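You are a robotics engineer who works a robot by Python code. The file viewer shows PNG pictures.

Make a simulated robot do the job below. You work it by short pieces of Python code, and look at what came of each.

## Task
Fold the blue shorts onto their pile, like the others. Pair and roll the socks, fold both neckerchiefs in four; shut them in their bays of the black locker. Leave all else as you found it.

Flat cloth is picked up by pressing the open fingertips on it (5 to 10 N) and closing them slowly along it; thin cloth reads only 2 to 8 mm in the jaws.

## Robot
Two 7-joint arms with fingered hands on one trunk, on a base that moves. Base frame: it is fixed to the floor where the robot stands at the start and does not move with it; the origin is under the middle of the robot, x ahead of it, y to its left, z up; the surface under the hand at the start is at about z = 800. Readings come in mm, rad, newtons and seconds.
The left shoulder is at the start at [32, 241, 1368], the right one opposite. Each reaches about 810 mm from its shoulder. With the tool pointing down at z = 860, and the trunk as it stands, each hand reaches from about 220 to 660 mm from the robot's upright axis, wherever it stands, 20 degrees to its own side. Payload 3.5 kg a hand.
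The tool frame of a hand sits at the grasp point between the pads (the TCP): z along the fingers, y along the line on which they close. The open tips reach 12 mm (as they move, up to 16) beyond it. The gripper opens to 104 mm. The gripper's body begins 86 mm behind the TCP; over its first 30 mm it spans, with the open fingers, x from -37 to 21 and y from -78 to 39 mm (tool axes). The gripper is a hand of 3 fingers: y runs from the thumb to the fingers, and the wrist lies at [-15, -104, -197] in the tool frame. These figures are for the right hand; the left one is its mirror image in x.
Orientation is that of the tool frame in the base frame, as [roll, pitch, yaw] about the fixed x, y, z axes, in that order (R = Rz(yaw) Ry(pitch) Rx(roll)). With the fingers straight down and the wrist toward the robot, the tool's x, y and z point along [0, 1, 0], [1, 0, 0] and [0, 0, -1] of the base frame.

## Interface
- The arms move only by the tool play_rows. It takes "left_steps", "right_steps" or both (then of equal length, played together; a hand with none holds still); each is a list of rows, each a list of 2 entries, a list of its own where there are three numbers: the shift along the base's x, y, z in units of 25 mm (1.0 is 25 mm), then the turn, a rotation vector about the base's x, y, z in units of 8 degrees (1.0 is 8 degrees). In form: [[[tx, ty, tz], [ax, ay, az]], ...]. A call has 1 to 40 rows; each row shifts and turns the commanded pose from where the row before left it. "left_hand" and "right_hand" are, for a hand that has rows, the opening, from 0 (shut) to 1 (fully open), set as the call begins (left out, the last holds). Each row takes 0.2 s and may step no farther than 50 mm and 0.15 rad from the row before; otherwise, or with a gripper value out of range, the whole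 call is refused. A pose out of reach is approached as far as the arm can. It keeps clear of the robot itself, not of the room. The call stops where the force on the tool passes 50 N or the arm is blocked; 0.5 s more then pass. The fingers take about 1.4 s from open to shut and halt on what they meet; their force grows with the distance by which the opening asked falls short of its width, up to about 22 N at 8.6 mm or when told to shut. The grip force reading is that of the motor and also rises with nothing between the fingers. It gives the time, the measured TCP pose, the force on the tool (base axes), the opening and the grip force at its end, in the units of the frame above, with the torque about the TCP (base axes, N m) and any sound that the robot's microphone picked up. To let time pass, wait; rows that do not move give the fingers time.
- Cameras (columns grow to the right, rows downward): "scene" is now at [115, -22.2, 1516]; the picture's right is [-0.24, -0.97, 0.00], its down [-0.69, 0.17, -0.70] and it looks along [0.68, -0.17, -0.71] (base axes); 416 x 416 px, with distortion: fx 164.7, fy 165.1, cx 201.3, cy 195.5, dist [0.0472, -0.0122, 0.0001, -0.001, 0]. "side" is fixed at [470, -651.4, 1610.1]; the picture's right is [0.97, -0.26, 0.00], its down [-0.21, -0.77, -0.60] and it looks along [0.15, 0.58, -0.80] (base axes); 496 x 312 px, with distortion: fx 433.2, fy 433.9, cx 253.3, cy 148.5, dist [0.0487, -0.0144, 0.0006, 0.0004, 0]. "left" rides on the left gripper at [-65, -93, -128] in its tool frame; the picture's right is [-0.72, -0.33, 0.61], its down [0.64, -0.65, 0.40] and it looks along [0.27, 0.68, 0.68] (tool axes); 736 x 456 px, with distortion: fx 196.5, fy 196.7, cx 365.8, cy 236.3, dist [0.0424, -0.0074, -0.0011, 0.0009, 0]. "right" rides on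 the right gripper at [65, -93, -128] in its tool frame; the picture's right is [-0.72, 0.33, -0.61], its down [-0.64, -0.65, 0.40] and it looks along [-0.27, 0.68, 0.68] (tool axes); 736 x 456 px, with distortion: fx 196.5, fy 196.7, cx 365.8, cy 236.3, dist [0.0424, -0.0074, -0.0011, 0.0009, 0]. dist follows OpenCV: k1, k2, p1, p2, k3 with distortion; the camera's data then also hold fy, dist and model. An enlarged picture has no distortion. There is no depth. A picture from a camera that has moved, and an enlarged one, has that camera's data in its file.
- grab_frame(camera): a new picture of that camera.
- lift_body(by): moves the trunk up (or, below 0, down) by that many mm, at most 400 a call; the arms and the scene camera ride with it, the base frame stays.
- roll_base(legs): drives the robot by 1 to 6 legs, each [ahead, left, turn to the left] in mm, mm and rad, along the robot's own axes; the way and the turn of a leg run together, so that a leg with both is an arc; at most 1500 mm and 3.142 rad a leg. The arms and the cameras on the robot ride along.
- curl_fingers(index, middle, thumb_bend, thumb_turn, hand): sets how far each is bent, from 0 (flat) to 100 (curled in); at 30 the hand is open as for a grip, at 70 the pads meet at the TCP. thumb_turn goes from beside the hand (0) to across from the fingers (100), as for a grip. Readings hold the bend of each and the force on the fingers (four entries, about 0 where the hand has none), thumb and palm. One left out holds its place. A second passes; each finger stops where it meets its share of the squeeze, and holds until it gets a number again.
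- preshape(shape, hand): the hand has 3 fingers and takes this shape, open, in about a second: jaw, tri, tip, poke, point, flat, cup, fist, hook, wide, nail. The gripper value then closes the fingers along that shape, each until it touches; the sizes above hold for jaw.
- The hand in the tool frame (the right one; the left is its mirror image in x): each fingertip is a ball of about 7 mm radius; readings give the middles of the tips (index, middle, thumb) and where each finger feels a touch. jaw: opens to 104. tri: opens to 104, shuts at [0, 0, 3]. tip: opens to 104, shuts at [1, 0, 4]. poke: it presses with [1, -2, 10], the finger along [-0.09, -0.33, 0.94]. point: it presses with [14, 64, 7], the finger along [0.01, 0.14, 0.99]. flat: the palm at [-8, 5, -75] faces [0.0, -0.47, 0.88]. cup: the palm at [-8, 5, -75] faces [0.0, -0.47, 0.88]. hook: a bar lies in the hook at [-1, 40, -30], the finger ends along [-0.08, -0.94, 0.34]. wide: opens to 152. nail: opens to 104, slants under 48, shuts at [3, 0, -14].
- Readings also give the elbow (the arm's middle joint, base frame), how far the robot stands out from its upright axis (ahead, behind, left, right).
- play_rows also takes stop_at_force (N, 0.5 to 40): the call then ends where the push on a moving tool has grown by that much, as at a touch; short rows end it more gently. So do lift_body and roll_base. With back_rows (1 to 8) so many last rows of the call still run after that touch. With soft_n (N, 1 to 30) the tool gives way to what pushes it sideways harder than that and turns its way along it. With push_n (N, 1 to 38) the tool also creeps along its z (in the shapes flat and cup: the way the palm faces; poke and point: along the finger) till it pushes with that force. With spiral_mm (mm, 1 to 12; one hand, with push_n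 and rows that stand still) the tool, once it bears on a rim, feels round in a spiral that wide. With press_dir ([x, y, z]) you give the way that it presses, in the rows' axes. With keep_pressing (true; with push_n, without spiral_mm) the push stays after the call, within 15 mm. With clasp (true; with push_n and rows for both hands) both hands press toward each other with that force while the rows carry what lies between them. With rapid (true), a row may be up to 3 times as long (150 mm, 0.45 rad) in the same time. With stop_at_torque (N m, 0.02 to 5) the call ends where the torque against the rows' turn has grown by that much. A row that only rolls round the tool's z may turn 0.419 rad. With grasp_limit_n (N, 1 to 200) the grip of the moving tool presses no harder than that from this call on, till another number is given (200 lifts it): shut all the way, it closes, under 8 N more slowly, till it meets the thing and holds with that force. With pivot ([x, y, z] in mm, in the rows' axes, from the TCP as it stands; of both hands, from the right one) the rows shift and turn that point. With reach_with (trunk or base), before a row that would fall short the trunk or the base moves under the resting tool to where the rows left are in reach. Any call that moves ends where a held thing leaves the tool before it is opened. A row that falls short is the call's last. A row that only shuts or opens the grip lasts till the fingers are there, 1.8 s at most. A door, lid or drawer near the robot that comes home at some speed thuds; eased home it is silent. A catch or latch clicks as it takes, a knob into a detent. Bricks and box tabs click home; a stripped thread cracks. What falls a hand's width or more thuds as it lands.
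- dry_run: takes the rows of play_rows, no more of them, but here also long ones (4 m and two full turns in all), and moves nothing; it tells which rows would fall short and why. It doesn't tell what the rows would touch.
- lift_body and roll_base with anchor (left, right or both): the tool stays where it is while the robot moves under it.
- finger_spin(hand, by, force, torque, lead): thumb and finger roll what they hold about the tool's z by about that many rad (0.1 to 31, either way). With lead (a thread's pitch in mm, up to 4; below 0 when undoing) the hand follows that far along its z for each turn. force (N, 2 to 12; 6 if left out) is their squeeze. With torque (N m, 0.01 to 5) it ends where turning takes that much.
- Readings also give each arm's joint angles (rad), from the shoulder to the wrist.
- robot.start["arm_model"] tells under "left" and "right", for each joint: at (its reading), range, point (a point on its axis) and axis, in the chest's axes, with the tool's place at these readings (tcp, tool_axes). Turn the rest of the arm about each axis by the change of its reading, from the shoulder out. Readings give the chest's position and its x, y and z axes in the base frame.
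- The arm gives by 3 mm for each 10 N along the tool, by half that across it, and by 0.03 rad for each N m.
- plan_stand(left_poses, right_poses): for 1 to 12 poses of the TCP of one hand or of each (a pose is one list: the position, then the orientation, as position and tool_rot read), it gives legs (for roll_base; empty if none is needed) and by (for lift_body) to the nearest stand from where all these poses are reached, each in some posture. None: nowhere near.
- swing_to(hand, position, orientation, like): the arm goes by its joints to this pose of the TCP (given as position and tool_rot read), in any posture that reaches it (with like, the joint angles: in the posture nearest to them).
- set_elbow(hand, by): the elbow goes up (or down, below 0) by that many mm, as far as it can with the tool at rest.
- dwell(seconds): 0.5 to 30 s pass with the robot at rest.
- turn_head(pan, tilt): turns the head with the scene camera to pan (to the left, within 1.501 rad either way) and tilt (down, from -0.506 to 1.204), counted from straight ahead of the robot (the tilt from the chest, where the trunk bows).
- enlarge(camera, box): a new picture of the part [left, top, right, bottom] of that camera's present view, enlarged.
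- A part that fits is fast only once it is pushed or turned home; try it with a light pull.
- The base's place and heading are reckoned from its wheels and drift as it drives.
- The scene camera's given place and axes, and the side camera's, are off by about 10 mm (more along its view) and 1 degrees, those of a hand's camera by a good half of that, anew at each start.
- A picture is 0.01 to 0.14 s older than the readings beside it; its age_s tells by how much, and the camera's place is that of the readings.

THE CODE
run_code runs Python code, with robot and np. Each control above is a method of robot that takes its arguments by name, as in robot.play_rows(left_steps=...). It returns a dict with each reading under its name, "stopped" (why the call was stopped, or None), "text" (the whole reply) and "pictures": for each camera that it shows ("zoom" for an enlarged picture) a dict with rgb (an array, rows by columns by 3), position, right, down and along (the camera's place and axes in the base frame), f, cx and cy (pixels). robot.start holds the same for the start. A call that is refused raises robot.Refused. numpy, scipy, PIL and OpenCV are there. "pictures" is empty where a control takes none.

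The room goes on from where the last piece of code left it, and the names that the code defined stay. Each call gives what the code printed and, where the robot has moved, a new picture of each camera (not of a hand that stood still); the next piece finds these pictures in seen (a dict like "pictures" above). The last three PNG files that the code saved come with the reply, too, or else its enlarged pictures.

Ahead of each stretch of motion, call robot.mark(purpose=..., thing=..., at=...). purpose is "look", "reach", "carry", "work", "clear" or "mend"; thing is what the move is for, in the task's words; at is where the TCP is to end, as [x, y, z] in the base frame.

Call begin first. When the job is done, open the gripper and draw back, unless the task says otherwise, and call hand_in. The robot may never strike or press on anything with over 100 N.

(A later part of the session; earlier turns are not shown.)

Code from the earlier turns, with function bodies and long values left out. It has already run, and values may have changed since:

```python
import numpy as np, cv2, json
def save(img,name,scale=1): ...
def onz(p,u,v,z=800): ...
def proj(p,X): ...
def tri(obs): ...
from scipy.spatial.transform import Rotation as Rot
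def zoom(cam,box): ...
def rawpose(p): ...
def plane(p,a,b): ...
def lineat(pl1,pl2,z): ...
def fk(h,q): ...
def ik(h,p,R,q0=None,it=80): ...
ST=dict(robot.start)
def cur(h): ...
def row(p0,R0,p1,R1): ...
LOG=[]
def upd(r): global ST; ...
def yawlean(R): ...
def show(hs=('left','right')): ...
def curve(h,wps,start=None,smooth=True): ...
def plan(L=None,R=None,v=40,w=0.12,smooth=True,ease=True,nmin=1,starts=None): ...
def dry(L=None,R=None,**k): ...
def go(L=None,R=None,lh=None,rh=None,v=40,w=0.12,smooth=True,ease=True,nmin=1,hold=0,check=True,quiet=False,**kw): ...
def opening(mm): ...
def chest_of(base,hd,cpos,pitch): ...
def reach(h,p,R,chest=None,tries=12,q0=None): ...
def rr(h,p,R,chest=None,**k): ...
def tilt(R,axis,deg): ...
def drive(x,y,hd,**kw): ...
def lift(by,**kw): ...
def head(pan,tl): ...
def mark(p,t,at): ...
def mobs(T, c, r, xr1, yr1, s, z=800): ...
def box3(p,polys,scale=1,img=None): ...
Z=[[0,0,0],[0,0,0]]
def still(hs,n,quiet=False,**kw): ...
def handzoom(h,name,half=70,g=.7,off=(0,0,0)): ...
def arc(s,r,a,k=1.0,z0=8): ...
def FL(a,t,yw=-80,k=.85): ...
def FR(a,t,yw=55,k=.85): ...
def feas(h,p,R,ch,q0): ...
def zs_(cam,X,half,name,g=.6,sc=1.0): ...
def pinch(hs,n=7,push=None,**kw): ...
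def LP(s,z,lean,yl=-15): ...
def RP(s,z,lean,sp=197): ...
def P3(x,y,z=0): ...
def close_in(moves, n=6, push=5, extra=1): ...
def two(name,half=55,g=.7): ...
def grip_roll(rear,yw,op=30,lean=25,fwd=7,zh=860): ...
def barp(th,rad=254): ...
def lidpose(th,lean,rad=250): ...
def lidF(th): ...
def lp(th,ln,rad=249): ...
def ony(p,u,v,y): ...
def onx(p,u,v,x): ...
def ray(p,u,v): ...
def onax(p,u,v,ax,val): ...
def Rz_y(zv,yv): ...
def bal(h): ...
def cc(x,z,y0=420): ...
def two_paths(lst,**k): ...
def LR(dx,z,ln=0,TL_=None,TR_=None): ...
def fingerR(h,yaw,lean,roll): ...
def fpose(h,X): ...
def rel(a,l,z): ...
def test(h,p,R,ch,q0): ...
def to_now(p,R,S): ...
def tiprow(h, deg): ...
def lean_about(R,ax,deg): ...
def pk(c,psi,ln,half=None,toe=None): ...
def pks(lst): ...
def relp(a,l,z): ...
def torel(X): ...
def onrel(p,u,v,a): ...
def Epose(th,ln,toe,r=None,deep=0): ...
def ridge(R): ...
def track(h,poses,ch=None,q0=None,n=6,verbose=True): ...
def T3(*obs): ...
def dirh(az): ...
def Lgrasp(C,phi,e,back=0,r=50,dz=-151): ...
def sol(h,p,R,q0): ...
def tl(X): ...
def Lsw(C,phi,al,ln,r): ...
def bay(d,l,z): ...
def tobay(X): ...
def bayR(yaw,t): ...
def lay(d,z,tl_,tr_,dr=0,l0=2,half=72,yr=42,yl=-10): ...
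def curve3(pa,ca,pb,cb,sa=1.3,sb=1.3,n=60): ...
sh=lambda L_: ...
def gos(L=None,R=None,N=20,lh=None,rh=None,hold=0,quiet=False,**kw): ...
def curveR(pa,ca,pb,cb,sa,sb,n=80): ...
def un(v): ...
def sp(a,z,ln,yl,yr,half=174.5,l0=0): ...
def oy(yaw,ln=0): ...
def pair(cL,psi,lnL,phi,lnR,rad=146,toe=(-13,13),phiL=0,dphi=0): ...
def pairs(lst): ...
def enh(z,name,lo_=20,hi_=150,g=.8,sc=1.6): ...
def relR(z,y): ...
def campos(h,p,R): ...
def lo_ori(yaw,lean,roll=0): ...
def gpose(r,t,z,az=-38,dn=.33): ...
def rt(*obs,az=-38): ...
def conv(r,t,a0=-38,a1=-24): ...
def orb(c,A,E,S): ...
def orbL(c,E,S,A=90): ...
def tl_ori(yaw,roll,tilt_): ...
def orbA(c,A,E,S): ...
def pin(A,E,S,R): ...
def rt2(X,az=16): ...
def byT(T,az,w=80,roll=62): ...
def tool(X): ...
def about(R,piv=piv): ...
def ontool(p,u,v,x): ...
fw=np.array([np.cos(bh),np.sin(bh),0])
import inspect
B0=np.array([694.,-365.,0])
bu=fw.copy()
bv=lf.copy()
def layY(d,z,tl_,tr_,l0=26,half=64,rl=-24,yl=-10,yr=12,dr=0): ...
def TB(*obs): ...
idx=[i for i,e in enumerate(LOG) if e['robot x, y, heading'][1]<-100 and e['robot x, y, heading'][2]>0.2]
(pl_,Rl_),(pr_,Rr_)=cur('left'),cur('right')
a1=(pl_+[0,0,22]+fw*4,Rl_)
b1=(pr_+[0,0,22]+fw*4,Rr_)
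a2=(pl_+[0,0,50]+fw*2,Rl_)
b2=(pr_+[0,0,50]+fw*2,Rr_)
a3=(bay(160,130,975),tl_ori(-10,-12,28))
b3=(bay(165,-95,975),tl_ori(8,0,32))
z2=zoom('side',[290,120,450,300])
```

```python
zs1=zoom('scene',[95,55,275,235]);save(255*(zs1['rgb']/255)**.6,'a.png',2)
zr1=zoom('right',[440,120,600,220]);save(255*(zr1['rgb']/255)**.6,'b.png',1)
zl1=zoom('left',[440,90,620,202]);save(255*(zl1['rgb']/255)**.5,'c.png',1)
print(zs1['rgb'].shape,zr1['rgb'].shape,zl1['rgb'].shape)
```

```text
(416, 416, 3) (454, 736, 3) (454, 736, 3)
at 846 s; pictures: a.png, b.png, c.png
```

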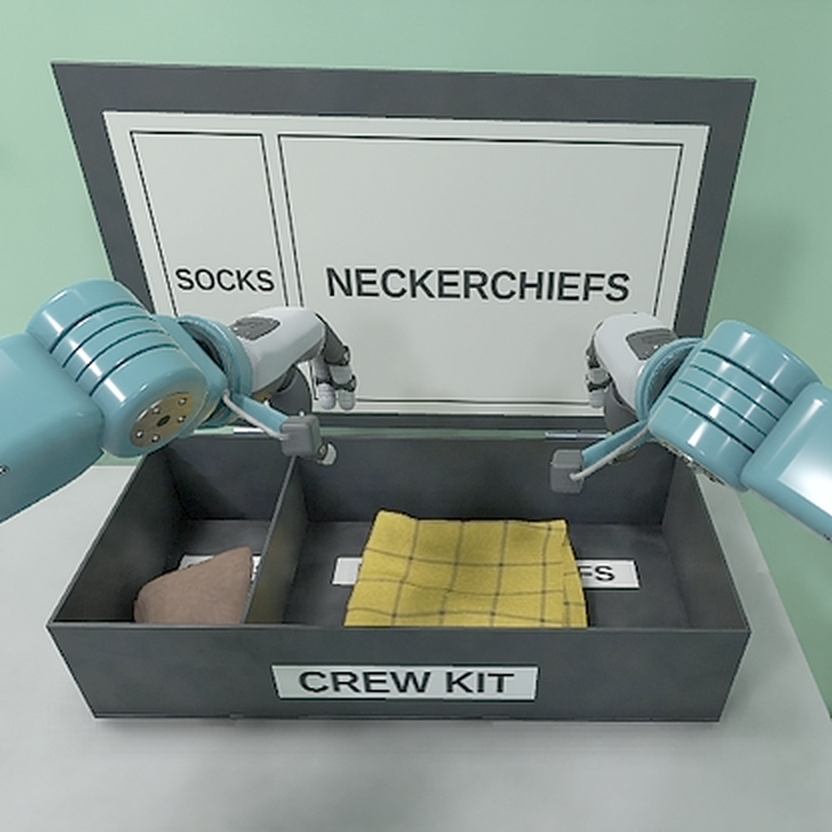

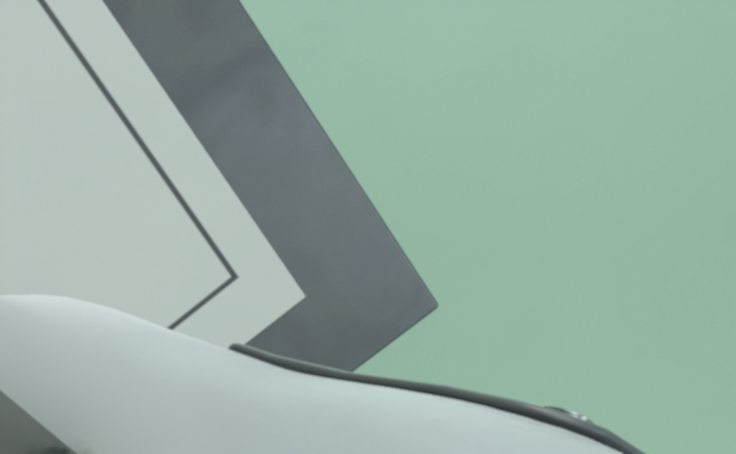

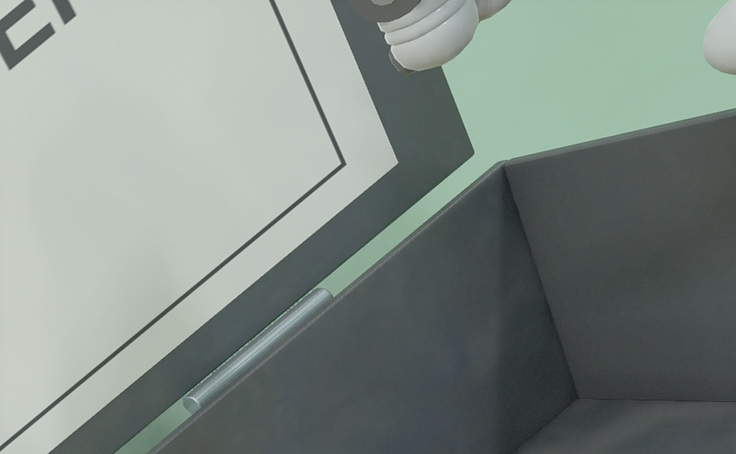

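```python
zr2=zoom('right',[270,210,430,310]);save(255*(zr2['rgb']/255)**.5,'a.png',1)
zr3=zoom('right',[90,30,250,130]);save(255*(zr3['rgb']/255)**.5,'b.png',1)
zl2=zoom('left',[190,90,350,190]);save(255*(zl2['rgb']/255)**.6,'c.png',1)
def TBf(*obs):
    X,e=tri(list(obs)); return tobay(X),e
print('top right corner',TBf((zr1,438,306),(zs1,756/2,79/2)))
print('sheet corner tr',TBf((zr1,306,296),(zs1,709/2,125/2)))
print('front rim right',tobay(onz(zs1,752/2,628/2,905)),'left',tobay(onz(zs1,47/2,624/2,905)))
```

```text
top right corner (array([ 283.8, -193.2, 1183.5]), [3.4, 3.4])
sheet corner tr (array([ 280. , -164.1, 1155.1]), [3.2, 3.2])
front rim right [  -7.3 -192.8  905. ] left [ -9.2 307.4 905. ]
at 846 s; pictures: a.png, b.png, c.png
```

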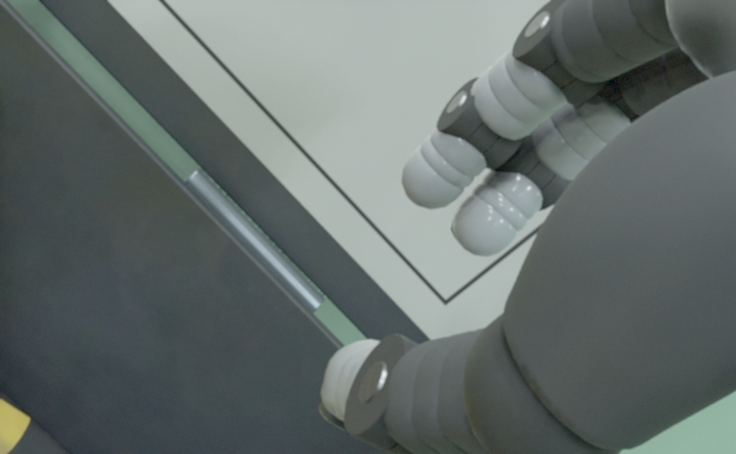

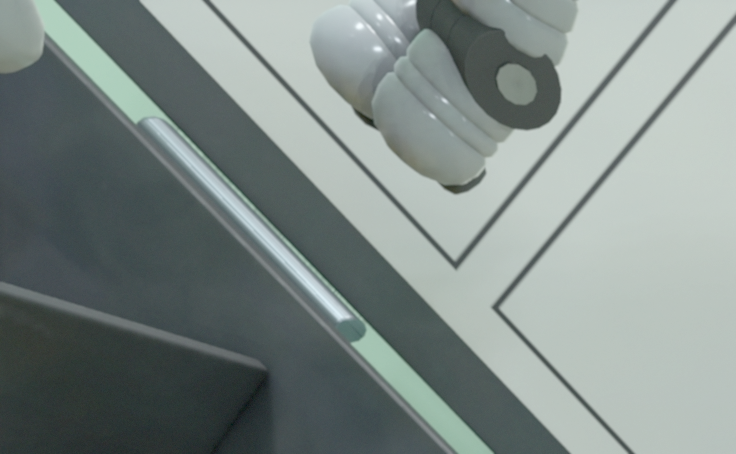

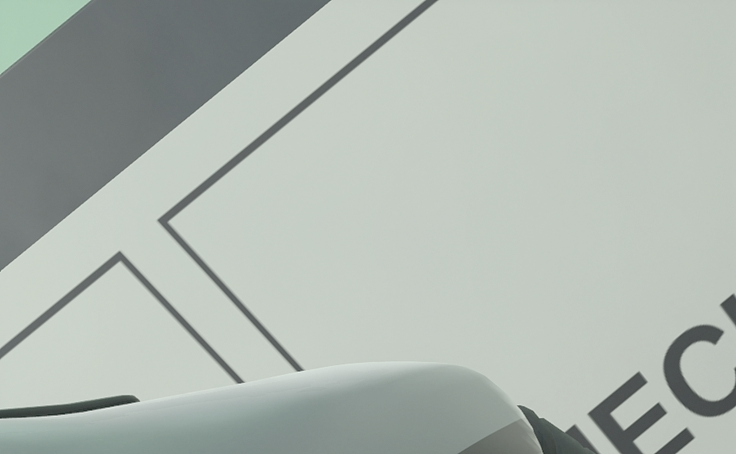

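```python
print('pin R left end',TBf((zr2,193,177),(zl1,191,404)))
print('pin R right end',TBf((zr2,319,304),(zl1,326,295)))
print('line corner br',TBf((zr2,446,301),(zl1,344,164)))
print('line corner tl',TBf((zl2,162,220),(zs1,279/2,135/2)))
print('pin L ends at z906',tobay(onz(zr3,350,329,906)),tobay(onz(zr3,148,126,906)))
print('pin R ends at z906',tobay(onz(zr2,193,177,906)),tobay(onz(zr2,319,304,906)),tobay(onz(zl1,191,404,906)),tobay(onz(zl1,326,295,906)))
print('back right inner corner',tobay(onz(zl1,503,163,905)))
def onplane(p,u,v,X0,n):
    o,w=ray(p,u,v); return o+w*((X0-o)@n)/(w@n)
```

```text
pin R left end (array([269.1, -56.1, 903.8]), [0.3, 0.3])
pin R right end (array([ 264.7, -113.2,  905.8]), [0.7, 0.7])
line corner br (array([ 267.6, -139.9,  937.5]), [0.1, 0.1])
line corner tl (array([ 274.2,  158.5, 1143.6]), [2.6, 2.6])
pin L ends at z906 [265.8 180.7 906. ] [264.6 240.  906. ]
pin R ends at z906 [265.1 -56.  906. ] [ 265.9 -113.5  906. ] [264.6 -53.1 906. ] [ 263.  -111.8  906. ]
back right inner corner [ 257.2 -182.   905. ]
at 846 s; pictures: none, as the robot has not moved
```

```python
p_,R_=cur('right')
print(ST['right_fingertips'],ST['right_bend'])
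def totool(X): return (R_.T@(np.array(X)-p_)).round(1)
for nm,(u,v),x in(('idx tip',(431,180),6),('idx dip',(457,101),13),('idx pip',(539,23),13),('mid tip',(481,226),-11),('thumb tip',(348,385),0),('thumb ip',(374,380),9)):
    print(nm,totool(onplane(zr2,u,v,p_+R_[:,0]*x,R_[:,0])))
zl3=zoom('left',[500,0,736,146]);save(255*(zl3['rgb']/255)**.6,'a.png',1)
zs3=zoom('side',[380,195,496,275]);save(255*(zs3['rgb']/255)**.6,'b.png',1.5)
zr4=zoom('right',[320,160,600,333]);save(255*(zr4['rgb']/255)**.6,'c.png',1)
```

```text
[[6.0, 23.6, 4.1], [-11.1, 24.1, 4.3], [-0.2, -24.8, 2.3]] [57.0, 57.0, 57.0, 100.0]
idx tip [ 6.  18.7  2. ]
idx dip [13.  30.9 -8.5]
idx pip [ 13.   42.2 -29.2]
mid tip [-11.   21.3   5.4]
thumb tip [  0.  -26.3   9. ]
thumb ip [  9.  -38.  -19.1]
at 846 s; pictures: a.png, b.png, c.png
```

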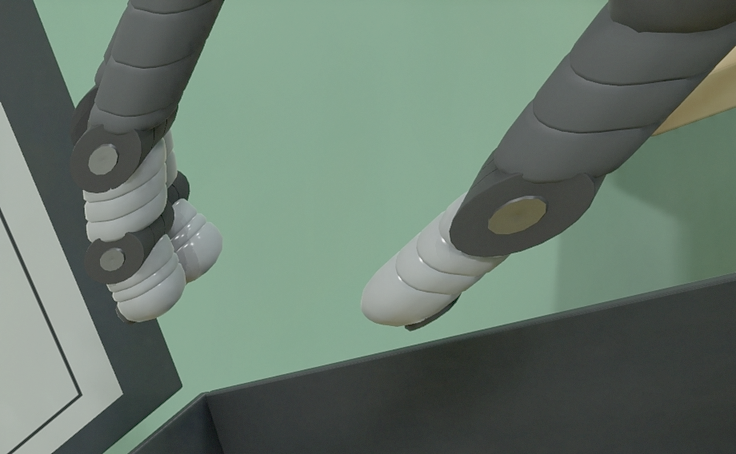

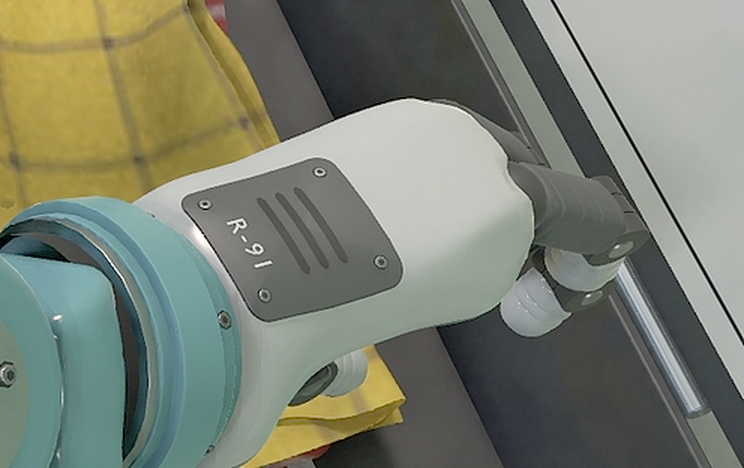

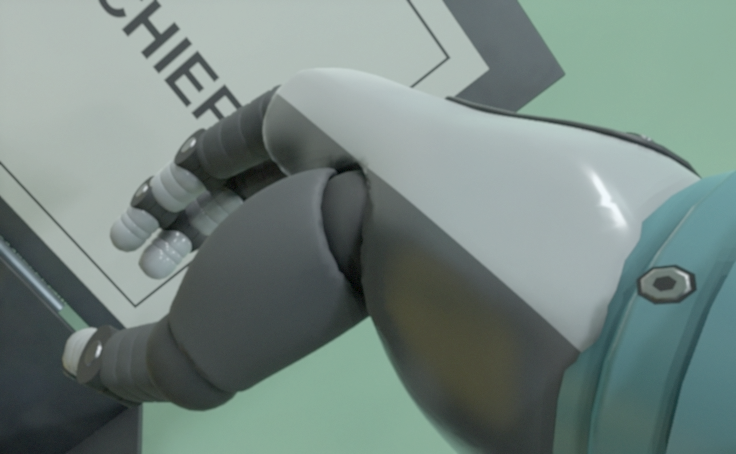

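```python
HD,HZ=265.5,905.5
def LP(th,r,n,l):
    a=np.radians(th); return bay(HD-r*np.cos(a)+n*np.sin(a),l,HZ+r*np.sin(a)+n*np.cos(a))
def toLP(X,th):
    a=np.radians(th); X=np.array(X)-B0; d=X@bu-HD; z=X[2]-HZ
    return np.array([-d*np.cos(a)+z*np.sin(a),d*np.sin(a)+z*np.cos(a),X@bv]).round(1)
def by_tip(X,R,tip): return (X-R@np.array(tip,float),R)
RL=-130
def edgeR(lean): return tl_ori(0,0,lean)
for lean in(45,50,55):
    R=edgeR(lean)
    ps_=[by_tip(LP(93.3,292,-30,RL),R,(0,27,4)),by_tip(LP(93.3,292,20,RL),R,(0,27,4)),by_tip(LP(93.3,260,20,RL),R,(0,27,4))]
    print(lean,[tobay(p[0]) for p in ps_]); track('right',ps_)
```

```text
45 [array([ 230.4, -130. , 1182.5]), array([ 280.4, -130. , 1179.6]), array([ 278.5, -130. , 1147.7])]
   r err 0 [1.7, 0.22, -0.99, 0.93, 0.27, -0.82, 0.81] marg 0.62 j2 elbow [385, -282, 1146]
   r err 9 [1.88, -0.04, -1.24, 0.23, 0.6, -0.43, 0.68] marg 0.20 j4 elbow [379, -192, 1197]
   r err 8 [1.84, -0.06, -1.27, 0.2, 0.56, -0.38, 0.74] marg 0.16 j4 elbow [382, -196, 1180]
50 [array([ 231.9, -130. , 1180.6]), array([ 281.9, -130. , 1177.8]), array([ 280. , -130. , 1145.8])]
   r err 0 [1.65, 0.24, -0.99, 0.99, 0.12, -0.77, 0.92] marg 0.64 j2 elbow [384, -289, 1130]
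   r err 3 [1.83, -0.07, -0.99, 0.2, 0.22, -0.34, 0.78] marg 0.16 j4 elbow [381, -196, 1186]
   r err 2 [1.82, -0.12, -1.02, 0.06, 0.15, -0.24, 0.88] marg 0.03 j4 elbow [379, -180, 1180]
55 [array([ 233.6, -130. , 1178.9]), array([ 283.5, -130. , 1176. ]), array([ 281.7, -130. , 1144.1])]
   r err 0 [1.59, 0.25, -0.98, 1.03, -0.03, -0.72, 1.02] marg 0.65 j2 elbow [382, -293, 1115]
   r err 0 [1.76, -0.02, -0.98, 0.33, -0.09, -0.34, 1.07] marg 0.30 j4 elbow [385, -212, 1164]
   r err 0 [1.67, 0.03, -0.98, 0.47, -0.21, -0.38, 1.17] marg 0.43 j4 elbow [387, -228, 1137]
at 846 s; pictures: none, as the robot has not moved
```

```python
RL=-148
def edgepose(th,lean,w=50,n=-7):
    m=np.radians(lean-(90-th)); r=min(243,252-(w+15)*np.sin(m))
    return by_tip(LP(th,r,n,RL),edgeR(lean),(0,-(7.5+w/2),2))
R=edgeR(55); tipF=(0,42,4)
app=[by_tip(LP(93.3,296,-25,RL),R,tipF),by_tip(LP(93.3,293,22,RL),R,tipF),by_tip(LP(93.3,262,27,RL),R,tipF)]
arc=[edgepose(th,ln) for th,ln in((86,55),(78,55),(70,55),(60,55),(50,55),(40,56),(30,59),(22,62),(15,65))]
print([tobay(p[0]).tolist() for p in app+arc])
track('right',app+arc)
BL=63.5
def barpose(th,lean,up=0,w=None):
    R=tl_ori(0,0,lean); p=LP(th,247.5,35,BL)-R@np.array([1.5,4,-8]); return (p-R[:,2]*up,R)
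wait=(bay(-90,150,1100),tl_ori(-10,-5,22))
print('left')
track('left',[wait,barpose(15,12,60),barpose(15,12),barpose(7,19),barpose(0,25)])
```

```text
[[230.2, -148.0, 1170.3], [277.0, -148.0, 1164.6], [280.2, -148.0, 1133.4], [261.5, -148.0, 1133.8], [232.5, -148.0, 1134.9], [202.5, -148.0, 1132.6], [164.2, -148.0, 1124.2], [126.0, -148.0, 1108.9], [91.4, -148.0, 1084.4], [66.6, -148.0, 1049.8], [51.1, -148.0, 1019.7], [40.9, -148.0, 991.9]]
   r err 0 [1.56, 0.3, -0.97, 1.09, -0.03, -0.72, 1.02] marg 0.71 j2 elbow [378, -309, 1106]
   r err 0 [1.67, 0.11, -0.97, 0.59, -0.07, -0.44, 1.04] marg 0.52 j2 elbow [387, -252, 1138]
   r err 0 [1.62, 0.1, -0.95, 0.57, -0.2, -0.4, 1.14] marg 0.50 j2 elbow [387, -248, 1123]
   r err 0 [1.56, 0.2, -0.96, 0.82, -0.15, -0.54, 1.1] marg 0.60 j2 elbow [382, -278, 1103]
   r err 0 [1.49, 0.3, -0.96, 1.09, -0.12, -0.68, 1.08] marg 0.70 j2 elbow [374, -309, 1085]
   r err 0 [1.43, 0.38, -0.95, 1.3, -0.11, -0.8, 1.08] marg 0.78 j2 elbow [364, -332, 1071]
   r err 0 [1.36, 0.46, -0.95, 1.53, -0.12, -0.93, 1.09] marg 0.86 j2 elbow [350, -355, 1054]
   r err 0 [1.28, 0.53, -0.94, 1.73, -0.16, -1.03, 1.12] marg 0.78 j4 elbow [335, -375, 1037]
   r err 0 [1.17, 0.59, -0.95, 1.89, -0.25, -1.09, 1.17] marg 0.63 j4 elbow [315, -390, 1015]
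   r err 0 [1.04, 0.62, -0.97, 1.97, -0.44, -1.09, 1.27] marg 0.55 j4 elbow [292, -398, 989]
   r err 0 [0.93, 0.64, -0.99, 1.98, -0.63, -1.06, 1.38] marg 0.53 j4 elbow [272, -401, 968]
   r err 0 [0.84, 0.64, -1.01, 1.95, -0.82, -1.03, 1.5] marg 0.56 j4 elbow [255, -401, 952]
left
   l err 0 [1.66, 0.84, -1.05, 2.34, 0.87, -1.56, 1.15] marg 0.17 j4 elbow [302, 448, 1139]
   l err 0 [1.69, 0.35, -1.24, 1.67, 0.73, -1.59, 1.16] marg 0.42 j6 elbow [376, 317, 1138]
   l err 0 [1.6, 0.36, -1.3, 1.65, 0.64, -1.49, 1.19] marg 0.52 j6 elbow [373, 319, 1108]
   l err 0 [1.51, 0.4, -1.38, 1.78, 0.43, -1.46, 1.33] marg 0.55 j6 elbow [364, 332, 1081]
   l err 0 [1.43, 0.42, -1.46, 1.84, 0.22, -1.44, 1.43] marg 0.57 j6 elbow [356, 338, 1058]
at 846 s; pictures: none, as the robot has not moved
```

```python
wait=(bay(-45,100,1090),tl_ori(-4,-3,20))
Rw=[(bay(190,-130,1095),tl_ori(3,0,48)),app[0],app[1]]
Lw=[(bay(90,125,1035),tl_ori(-8,-9,26)),(bay(-5,108,1078),tl_ori(-5,-5,22)),wait]
mark('reach','lid of the black locker',app[1][0])
gos(Lw,Rw,N=16,lh=30/104,rh=70/152)
print(toLP(cur('right')[0],93.3),ST['right_fingertips'])
for t_ in ST['right_fingertips']: print(toLP(cur('right')[0]+cur('right')[1]@np.array(t_),93.3))
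```

```text
t 849.5 stopped: None base [101.0, -324.3, -0.055] chest [163.7, -330.7, 1149.9]
left [ 654.6 -261.1 1090.9] yaw -7 z [0.33, -0.07, -0.94] F [0.4, 0.8, -0.4] w 30.2 gf 0.1 ff [0.0, 0.0, 0.0, 0.1, 0.0, 0.0] q [1.662, 0.581, -1.134, 2.103, 0.724, -1.658, 1.216]
right [ 959.6 -529.  1165.7] yaw -3 z [0.82, -0.04, -0.57] F [0.5, 0.0, 0.3] w 69.3 gf 0.0 ff [0.0, 0.0, 0.1, 0.0, 0.0, 0.0] q [1.663, 0.122, -0.962, 0.611, -0.068, -0.44, 1.028]
["left joints allow a turn about the tool's z of: [3.84, -1.92]", "right joints allow a turn about the tool's z of: [0.524, -0.175]"]
[ 260.3   -6.3 -149.2] [[6.0, 42.5, 5.1], [-11.1, 42.2, 4.1], [0.6, -42.9, 3.1]]
[ 293.8   20.3 -142.9]
[ 294.1   19.4 -160. ]
[ 222.1  -26.1 -148.7]
at 850 s; pictures: scene, right, left, side
```

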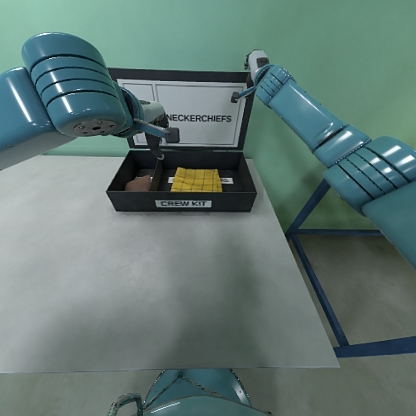

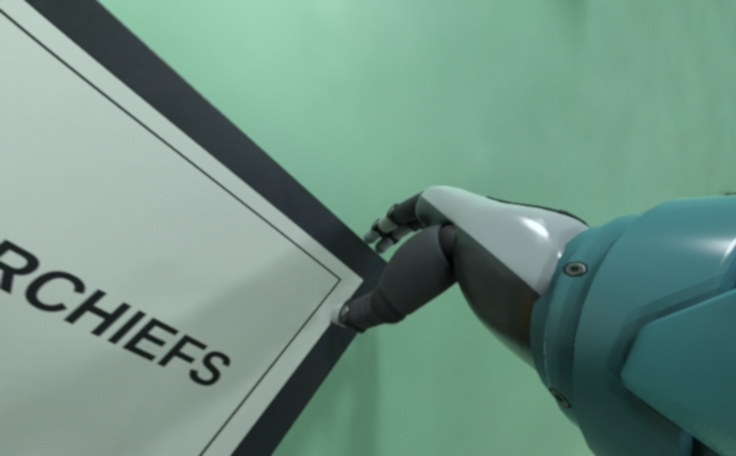

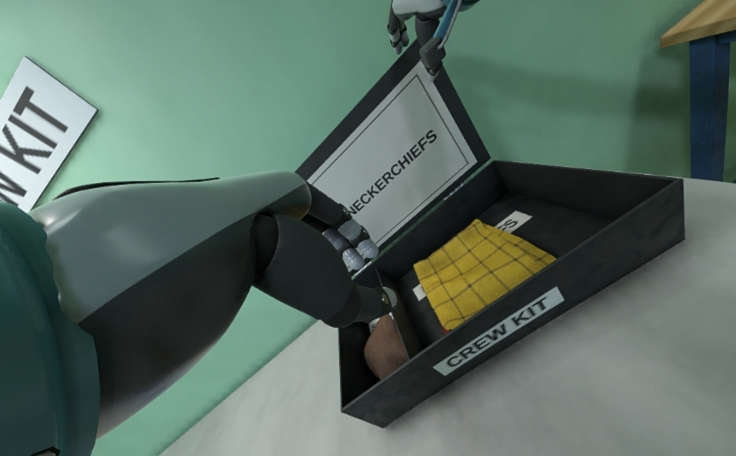

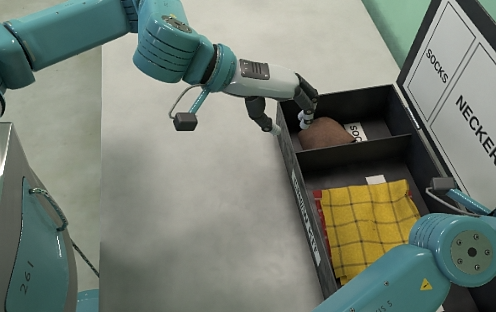

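```python
z2=zoom('side',[285,100,455,300]);save(255*(z2['rgb']/255)**.65,'a.png',1.6)
zr5=zoom('right',[260,190,460,350]);save(255*(zr5['rgb']/255)**.6,'b.png',1)
zl5=zoom('left',[350,190,590,390]);save(255*(zl5['rgb']/255)**.6,'c.png',1.3)
print(zr5['rgb'].shape)
```

```text
(454, 736, 3)
at 850 s; pictures: a.png, b.png, c.png
```

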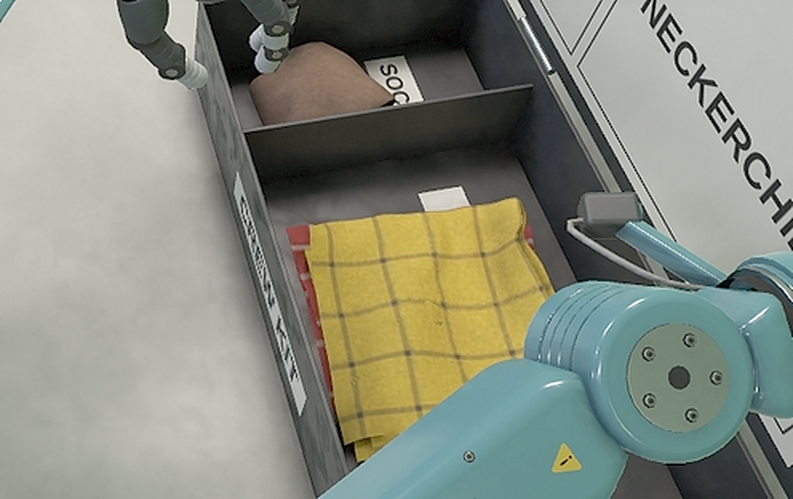

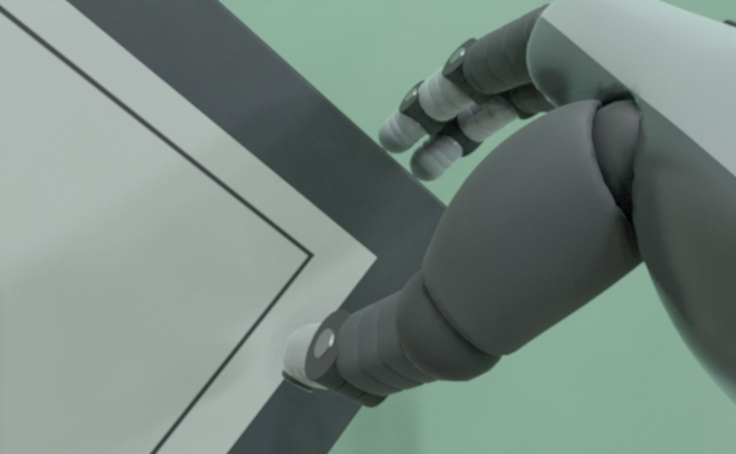

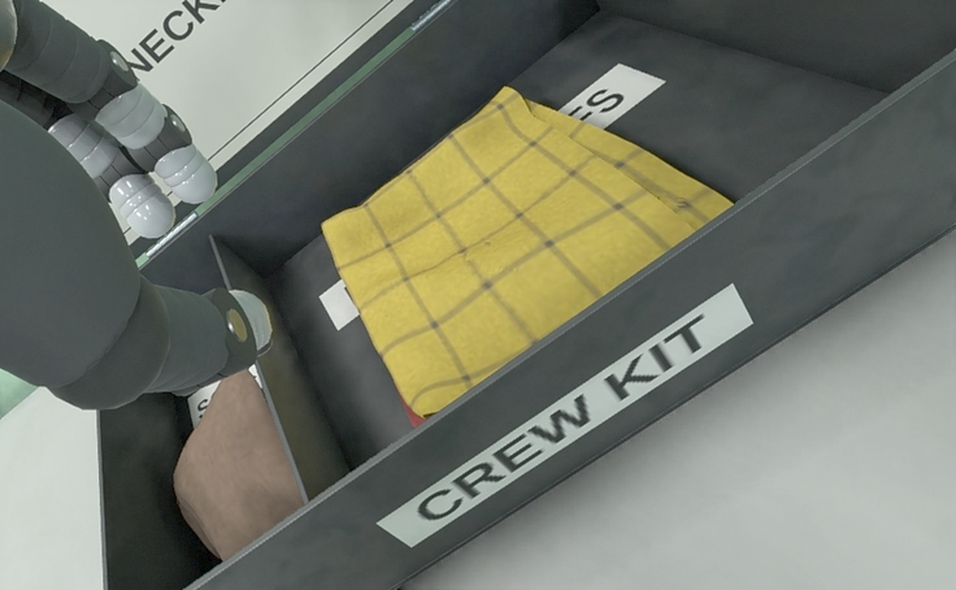

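```python
X,e=tri([(zr5,312,255),(zr1,236,277)]);print(toLP(X,93.3),e)
X2,e=tri([(zr5,377,257),(zr1,306,296)]);print(toLP(X2,93.3),e)
nrm=LP(93.3,0,1,0)-LP(93.3,0,0,0)
for uv in((222,3),(445,207)): print(toLP(onplane(zr5,*uv,X,nrm),93.3))
X3,e=tri([(z2,394/1.6,101/1.6),(zl5,250/1.3,371/1.3)]);print('sock far corner',tobay(X3),e)
```

```text
[ 240.1    4.5 -143.3] [1.1, 1.1]
[ 252.7    4.9 -161.8] [0.9, 0.9]
[282.2   4.5 -70.2]
[ 280.9    4.5 -169.9]
sock far corner [120.7 203.9 873. ] [4.0, 4.0]
at 850 s; pictures: none, as the robot has not moved
```

```python
R=edgeR(55)
w1=by_tip(LP(93.3,291,27,RL),R,(0,42.4,4.5)); w2=by_tip(LP(93.3,269,30,RL),R,(0,42.4,4.5))
mark('reach','lid of the black locker',w2[0])
gos(None,[w1,w2],N=5)
for t_ in ST['right_fingertips']: print(toLP(cur('right')[0]+cur('right')[1]@np.array(t_),93.3))
zl6=zoom('left',[360,0,480,100]);save(255*(zl6['rgb']/255)**.6,'c.png',1)
```

```text
t 851.0 stopped: None base [101.0, -324.3, -0.055] chest [163.4, -330.7, 1150.0]
right [ 969.  -526.2 1139.6] yaw -3 z [0.82, -0.04, -0.57] F [0.6, -0.5, 2.6] w 70.2 gf 0.1 ff [2.5, 0.0, 0.1, 0.1, 0.0, 0.0] q [1.653, 0.052, -0.932, 0.456, -0.225, -0.339, 1.143]
["right joints allow a turn about the tool's z of: [0.175, -0.175]"]
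[ 270.5   30.9 -139.7]
[ 268.6   30.1 -156.8]
[ 196.6  -15.4 -145.4]
at 851 s; pictures: scene, right, side, c.png
```

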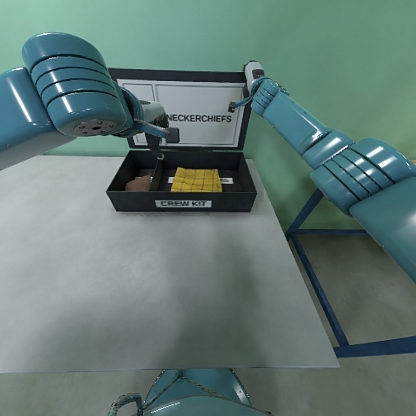

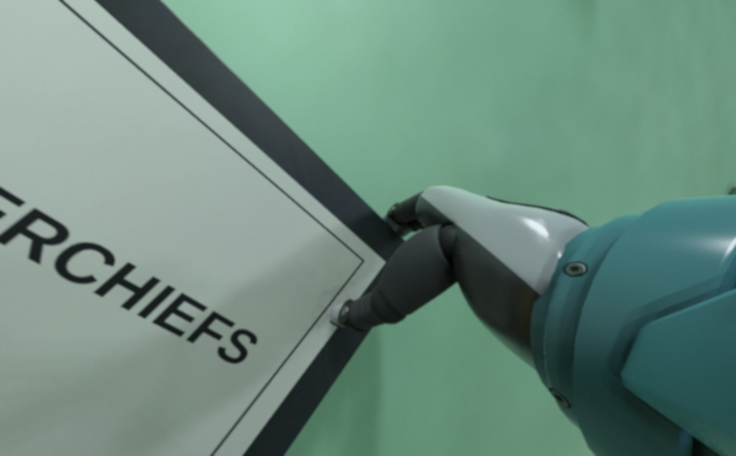

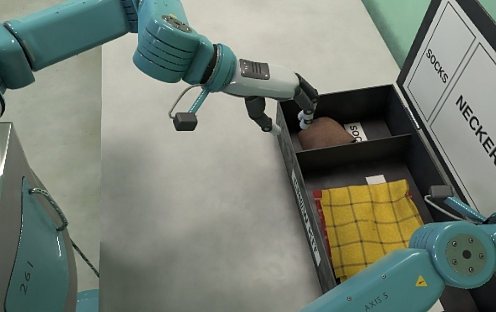

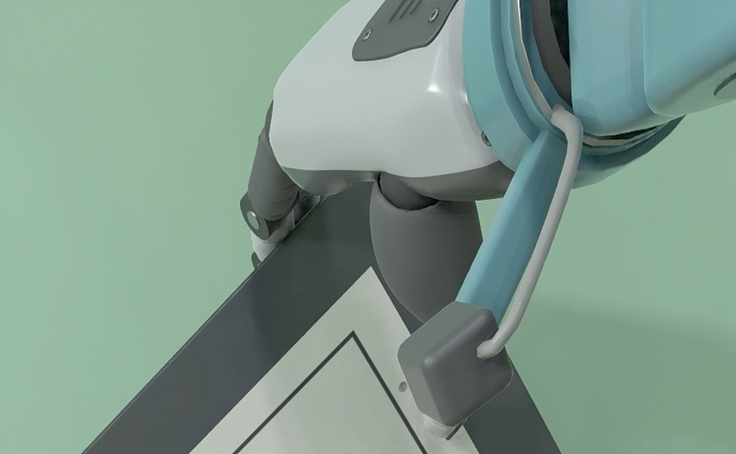

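```python
print(ST['right_touch'],'right_touch' in LOG[-1])
p_,R_=cur('right')
for t_ in ST['right_touch']:
    if t_ is not None: print(toLP(p_+R_@np.array(t_),93.3))
zr6=zoom('right',[260,190,460,350]);save(255*(zr6['rgb']/255)**.6,'b.png',1)
```

```text
[[8.8, 40.8, -25.4], None, None] True
[ 282.8    4.1 -137. ]
at 851 s; pictures: b.png
```

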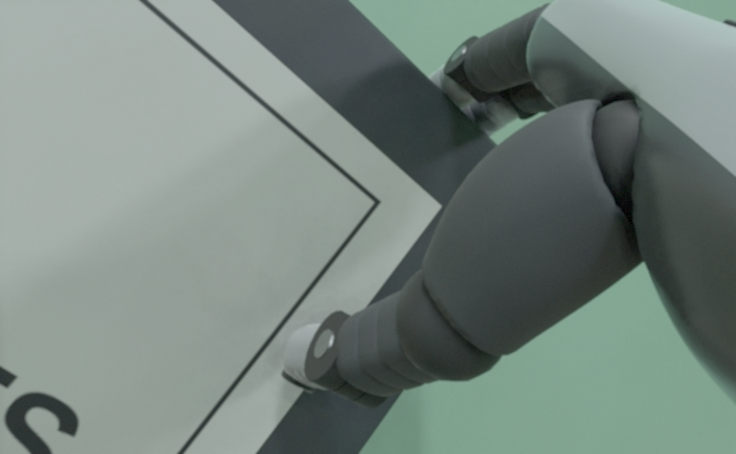

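```python
RL=-146
def hookpose(th): return by_tip(LP(th,282.8,4,RL),edgeR(59+90-th),(0,32,-18))
def thumbpose(th,lean,r,w=44): return by_tip(LP(th,r,-7,RL),edgeR(lean),(0,-(7.5+w/2),2))
seq=[hookpose(93.8),hookpose(88),hookpose(82),thumbpose(75,68,221),thumbpose(68,68,224)]
seq2=[thumbpose(*a) for a in((60,68,228),(50,68,233),(40,67,238),(30,66,242),(22,66,243),(15,66,243))]
print([tobay(p[0]).tolist() for p in [cur('right')]+seq+seq2])
track('right',seq+seq2)
```

```text
[[283.4, -145.8, 1139.6], [284.8, -146.0, 1150.9], [259.9, -146.0, 1151.6], [234.2, -146.0, 1149.6], [210.7, -146.0, 1145.3], [184.3, -146.0, 1138.7], [154.6, -146.0, 1127.6], [119.6, -146.0, 1107.6], [88.4, -146.0, 1081.1], [62.6, -146.0, 1048.2], [47.7, -146.0, 1017.8], [39.1, -146.0, 989.4]]
   r err 0 [1.69, 0.03, -0.93, 0.39, -0.2, -0.32, 1.13] marg 0.36 j4 elbow [386, -227, 1146]
   r err 0 [1.52, 0.19, -0.9, 0.84, -0.38, -0.5, 1.24] marg 0.59 j2 elbow [380, -276, 1095]
   r err 0 [1.39, 0.25, -0.85, 1.07, -0.59, -0.56, 1.35] marg 0.65 j2 elbow [368, -297, 1059]
   r err 0 [1.32, 0.31, -0.85, 1.24, -0.58, -0.64, 1.33] marg 0.71 j2 elbow [358, -315, 1041]
   r err 0 [1.26, 0.37, -0.85, 1.4, -0.55, -0.72, 1.29] marg 0.77 j2 elbow [347, -332, 1027]
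   r err 0 [1.19, 0.43, -0.86, 1.57, -0.54, -0.8, 1.27] marg 0.83 j2 elbow [333, -348, 1011]
   r err 0 [1.09, 0.49, -0.86, 1.73, -0.57, -0.88, 1.27] marg 0.78 j4 elbow [314, -364, 992]
   r err 0 [0.99, 0.53, -0.87, 1.86, -0.61, -0.94, 1.28] marg 0.66 j4 elbow [294, -376, 974]
   r err 0 [0.89, 0.56, -0.88, 1.94, -0.68, -0.98, 1.31] marg 0.58 j4 elbow [273, -385, 957]
   r err 0 [0.81, 0.57, -0.89, 1.95, -0.79, -0.97, 1.38] marg 0.56 j4 elbow [255, -388, 943]
   r err 0 [0.75, 0.57, -0.91, 1.93, -0.88, -0.96, 1.46] marg 0.58 j4 elbow [241, -388, 932]
at 851 s; pictures: none, as the robot has not moved
```

```python
mark('work','lid of the black locker',seq[-1][0])
r=gos(None,seq,N=13,rh=44/152,grasp_limit_n=5)
print(r['text'][-700:])
p_,R_=cur('right')
for t_ in r.get('right_touch') or []:
    if t_ is not None: print('touch',t_,toLP(p_+R_@np.array(t_),68))
```

```text
t 853.9 stopped: None base [101.0, -324.3, -0.055] chest [163.8, -329.3, 1149.3]
right [ 869.6 -522.8 1136.7] yaw -4 z [0.92, -0.05, -0.38] F [-1.0, 0.4, -0.2] w 44.0 gf 0.0 ff [0.0, 0.0, 0.0, 0.1, 0.6, 0.1] q [1.286, 0.398, -0.909, 1.41, -0.536, -0.749, 1.335]
["right joints allow a turn about the tool's z of: [2.618, -2.967]"]
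p_force: 0.0
right_shape: wide
right_bend: [53.0, 53.0, 53.0, 100.0]
right_finger forces: [0.0, 0.0, 0.0, 0.1, 0.6, 0.1]
right_fingertips: [[5.5, 29.4, 4.3], [-11.4, 28.1, 3.6], [-0.7, -30.0, 2.9]]
right_touch: [-, -, [-0.4, -25.0, 9.4]]
right_joint angles: [1.286, 0.398, -0.909, 1.41, -0.536, -0.749, 1.335]
right_elbow: [428.3, -679.5, 1034.5]
right joints allow a turn about the tool's z of: [2.618, -2.967]
trunk travel left (down, up): [-243.0, 511.0]
robot x, y, heading: [101.0, -324.3, -0.055]
stands out: [803.0, 240.0, 454.0, 414.0]
chest position: [163.8, -329.3, 1149.3]
chest axes: [[0.9827, -0.0512, -0.1779], [0.052, 0.9986, 0.0], [0.1777, -0.0093, 0.984]]
head pan, tilt: [0.0, 0.78]
touch [-0.4, -25.0, 9.4] [ 220.4    0.4 -148.3]
at 854 s; pictures: scene, right, side
```

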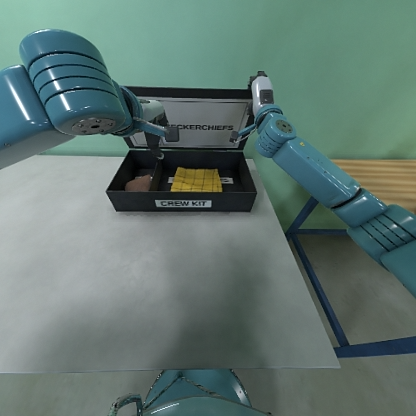

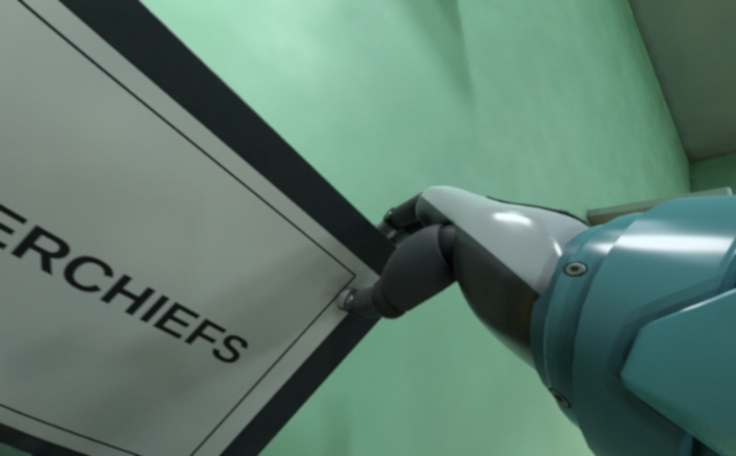

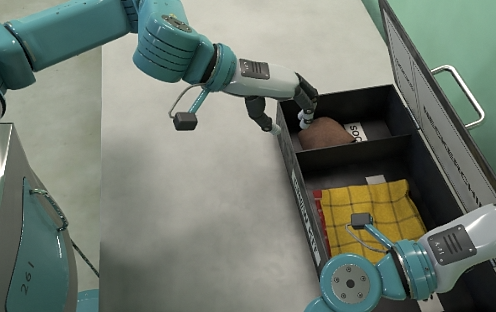

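```python
Lc=cur('left'); hb=barpose(15,12,50)
mid=((Lc[0]*0.55+hb[0]*0.45)+[0,0,8],tl_ori(-2,-1.5,16))
Lw=[Lc,Lc,Lc,Lc,mid,hb]
print(tobay(hb[0]))
mark('work','lid of the black locker',seq2[-1][0])
r=gos(Lw,seq2,N=16,grasp_limit_n=200)
p_,R_=cur('right')
for t_ in r.get('right_touch') or []:
    if t_ is not None: print('touch',t_,toLP(p_+R_@np.array(t_),15))
```

```text
[  22.8   62.  1043.6]
t 857.6 stopped: None base [101.0, -324.3, -0.055] chest [164.1, -329.4, 1149.0]
left [ 721.4 -305.4 1045.1] yaw -3 z [0.21, -0.01, -0.98] F [-1.3, -0.1, -0.2] w 30.2 gf 0.1 ff [0.0, 0.0, 0.0, 0.0, 0.1, 0.0] q [1.672, 0.351, -1.234, 1.667, 0.716, -1.576, 1.15]
right [ 727.2 -513.9  990.2] yaw -3 z [0.91, -0.05, -0.41] F [-3.0, -0.7, -4.3] w 44.3 gf 0.0 ff [0.0, 0.1, 0.2, 0.0, 4.1, 0.0] q [0.794, 0.604, -0.967, 1.937, -0.867, -0.997, 1.489]
["left joints allow a turn about the tool's z of: [2.094, -1.571]", "right joints allow a turn about the tool's z of: [2.269, -2.094]"]
touch [-0.7, -24.8, 1.9] [ 240.4   -1.  -147.5]
at 858 s; pictures: scene, right, left, side
```

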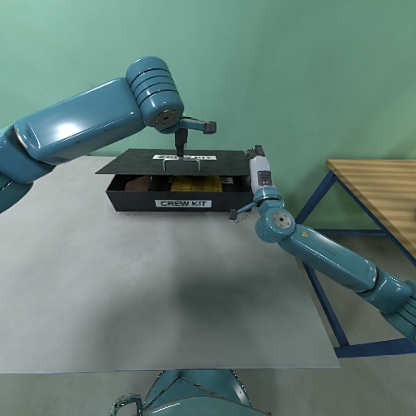

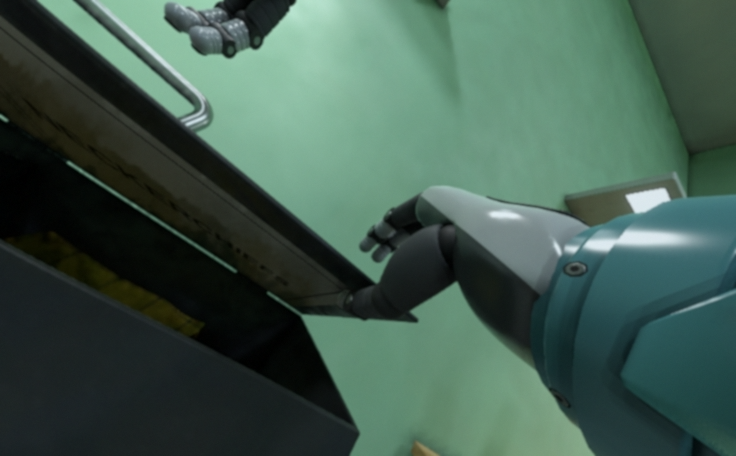

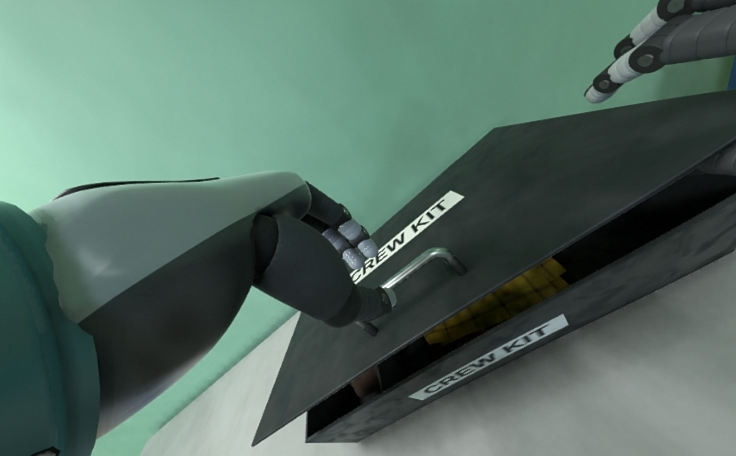

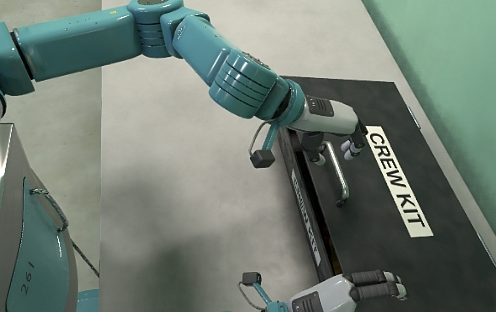

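```python
zl7=zoom('left',[330,220,500,325]);save(255*(zl7['rgb']/255)**.6,'a.png',1)
zr7=zoom('right',[50,0,290,149]);save(255*(zr7['rgb']/255)**.6,'b.png',1)
for nm,z in(('l',zl7),('r',zr7)):
    print(nm,[np.round(proj(z,LP(15,247.5,35,l_))).tolist() for l_ in(15,40,63.5)])
```

```text
l [[[458.0, 143.0]], [[363.0, 215.0]], [[279.0, 278.0]]]
r [[[463.0, 319.0]], [[352.0, 222.0]], [[237.0, 121.0]]]
at 858 s; pictures: a.png, b.png
```

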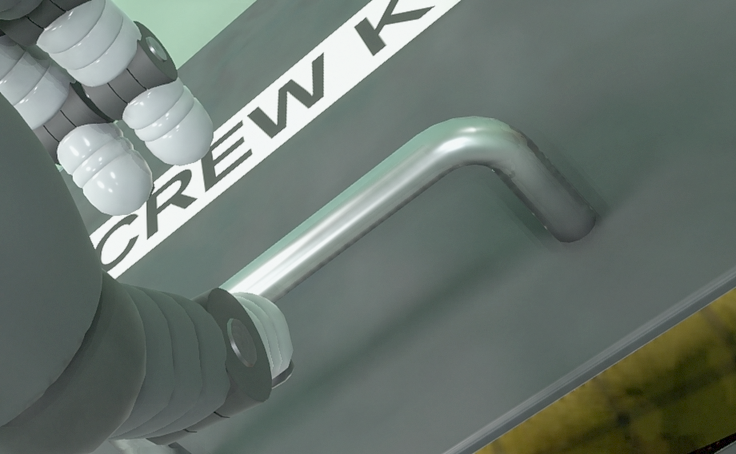

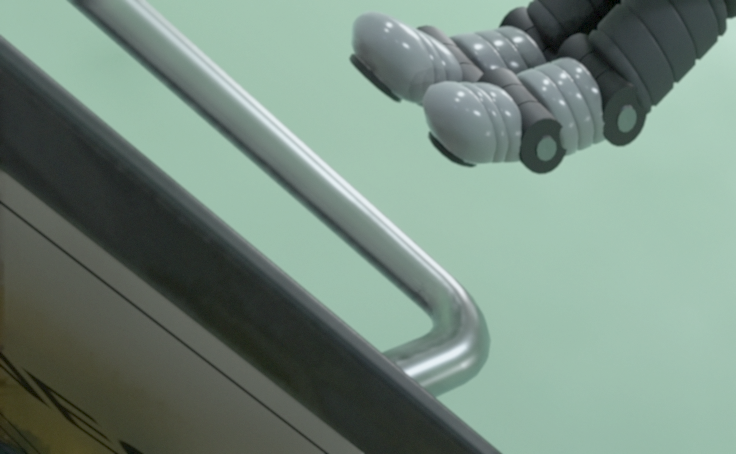

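```python
g=barpose(15,12); g=(g[0]+fw*1+[0,0,1.5],g[1])
mark('reach','handle of the locker lid',g[0])
gos([g],None,N=6)
r=upd(robot.play_rows(left_steps=[Z],left_hand=0)); show(['left','right']); print(r.get('left_touch'),r['left_fingertips'])
zr7=zoom('right',[50,0,290,149]);save(255*(zr7['rgb']/255)**.6,'b.png',1)
```

```text
t 859.1 stopped: None base [101.0, -324.3, -0.055] chest [164.1, -329.4, 1149.0]
left [ 731.3 -305.   996.3] yaw -3 z [0.21, -0.01, -0.98] F [0.5, 0.2, 0.2] w 30.2 gf 0.0 ff [0.1, 0.0, 0.1, 0.1, 0.0, 0.1] q [1.581, 0.354, -1.276, 1.648, 0.625, -1.501, 1.176]
["left joints allow a turn about the tool's z of: [2.094, -1.571]"]
t 860.8 stopped: None base [101.0, -324.3, -0.055] chest [165.5, -331.1, 1148.6]
left [ 731.3 -303.4  994.2] yaw -3 z [0.2, -0.01, -0.98] F [2.5, 1.0, 0.0] w 0.5 gf 21.6 ff [1.6, 0.0, 0.0, 0.0, 0.1, 0.0] q [1.58, 0.354, -1.278, 1.646, 0.625, -1.501, 1.176]
right [ 727.1 -514.3  989.8] yaw -3 z [0.91, -0.05, -0.41] F [-1.6, 1.1, -4.6] w 43.6 gf 0.0 ff [0.0, 0.0, 0.0, 0.0, 4.4, 0.0] q [0.792, 0.606, -0.965, 1.939, -0.867, -0.997, 1.491]
["left joints allow a turn about the tool's z of: [2.094, -1.571]"]
[[-5.8, 8.7, -11.7], None, None] [[-5.1, 5.7, 3.4], [9.7, 3.6, 2.0], [0.7, -1.2, 0.7]]
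at 861 s; pictures: scene, left, side, b.png
```

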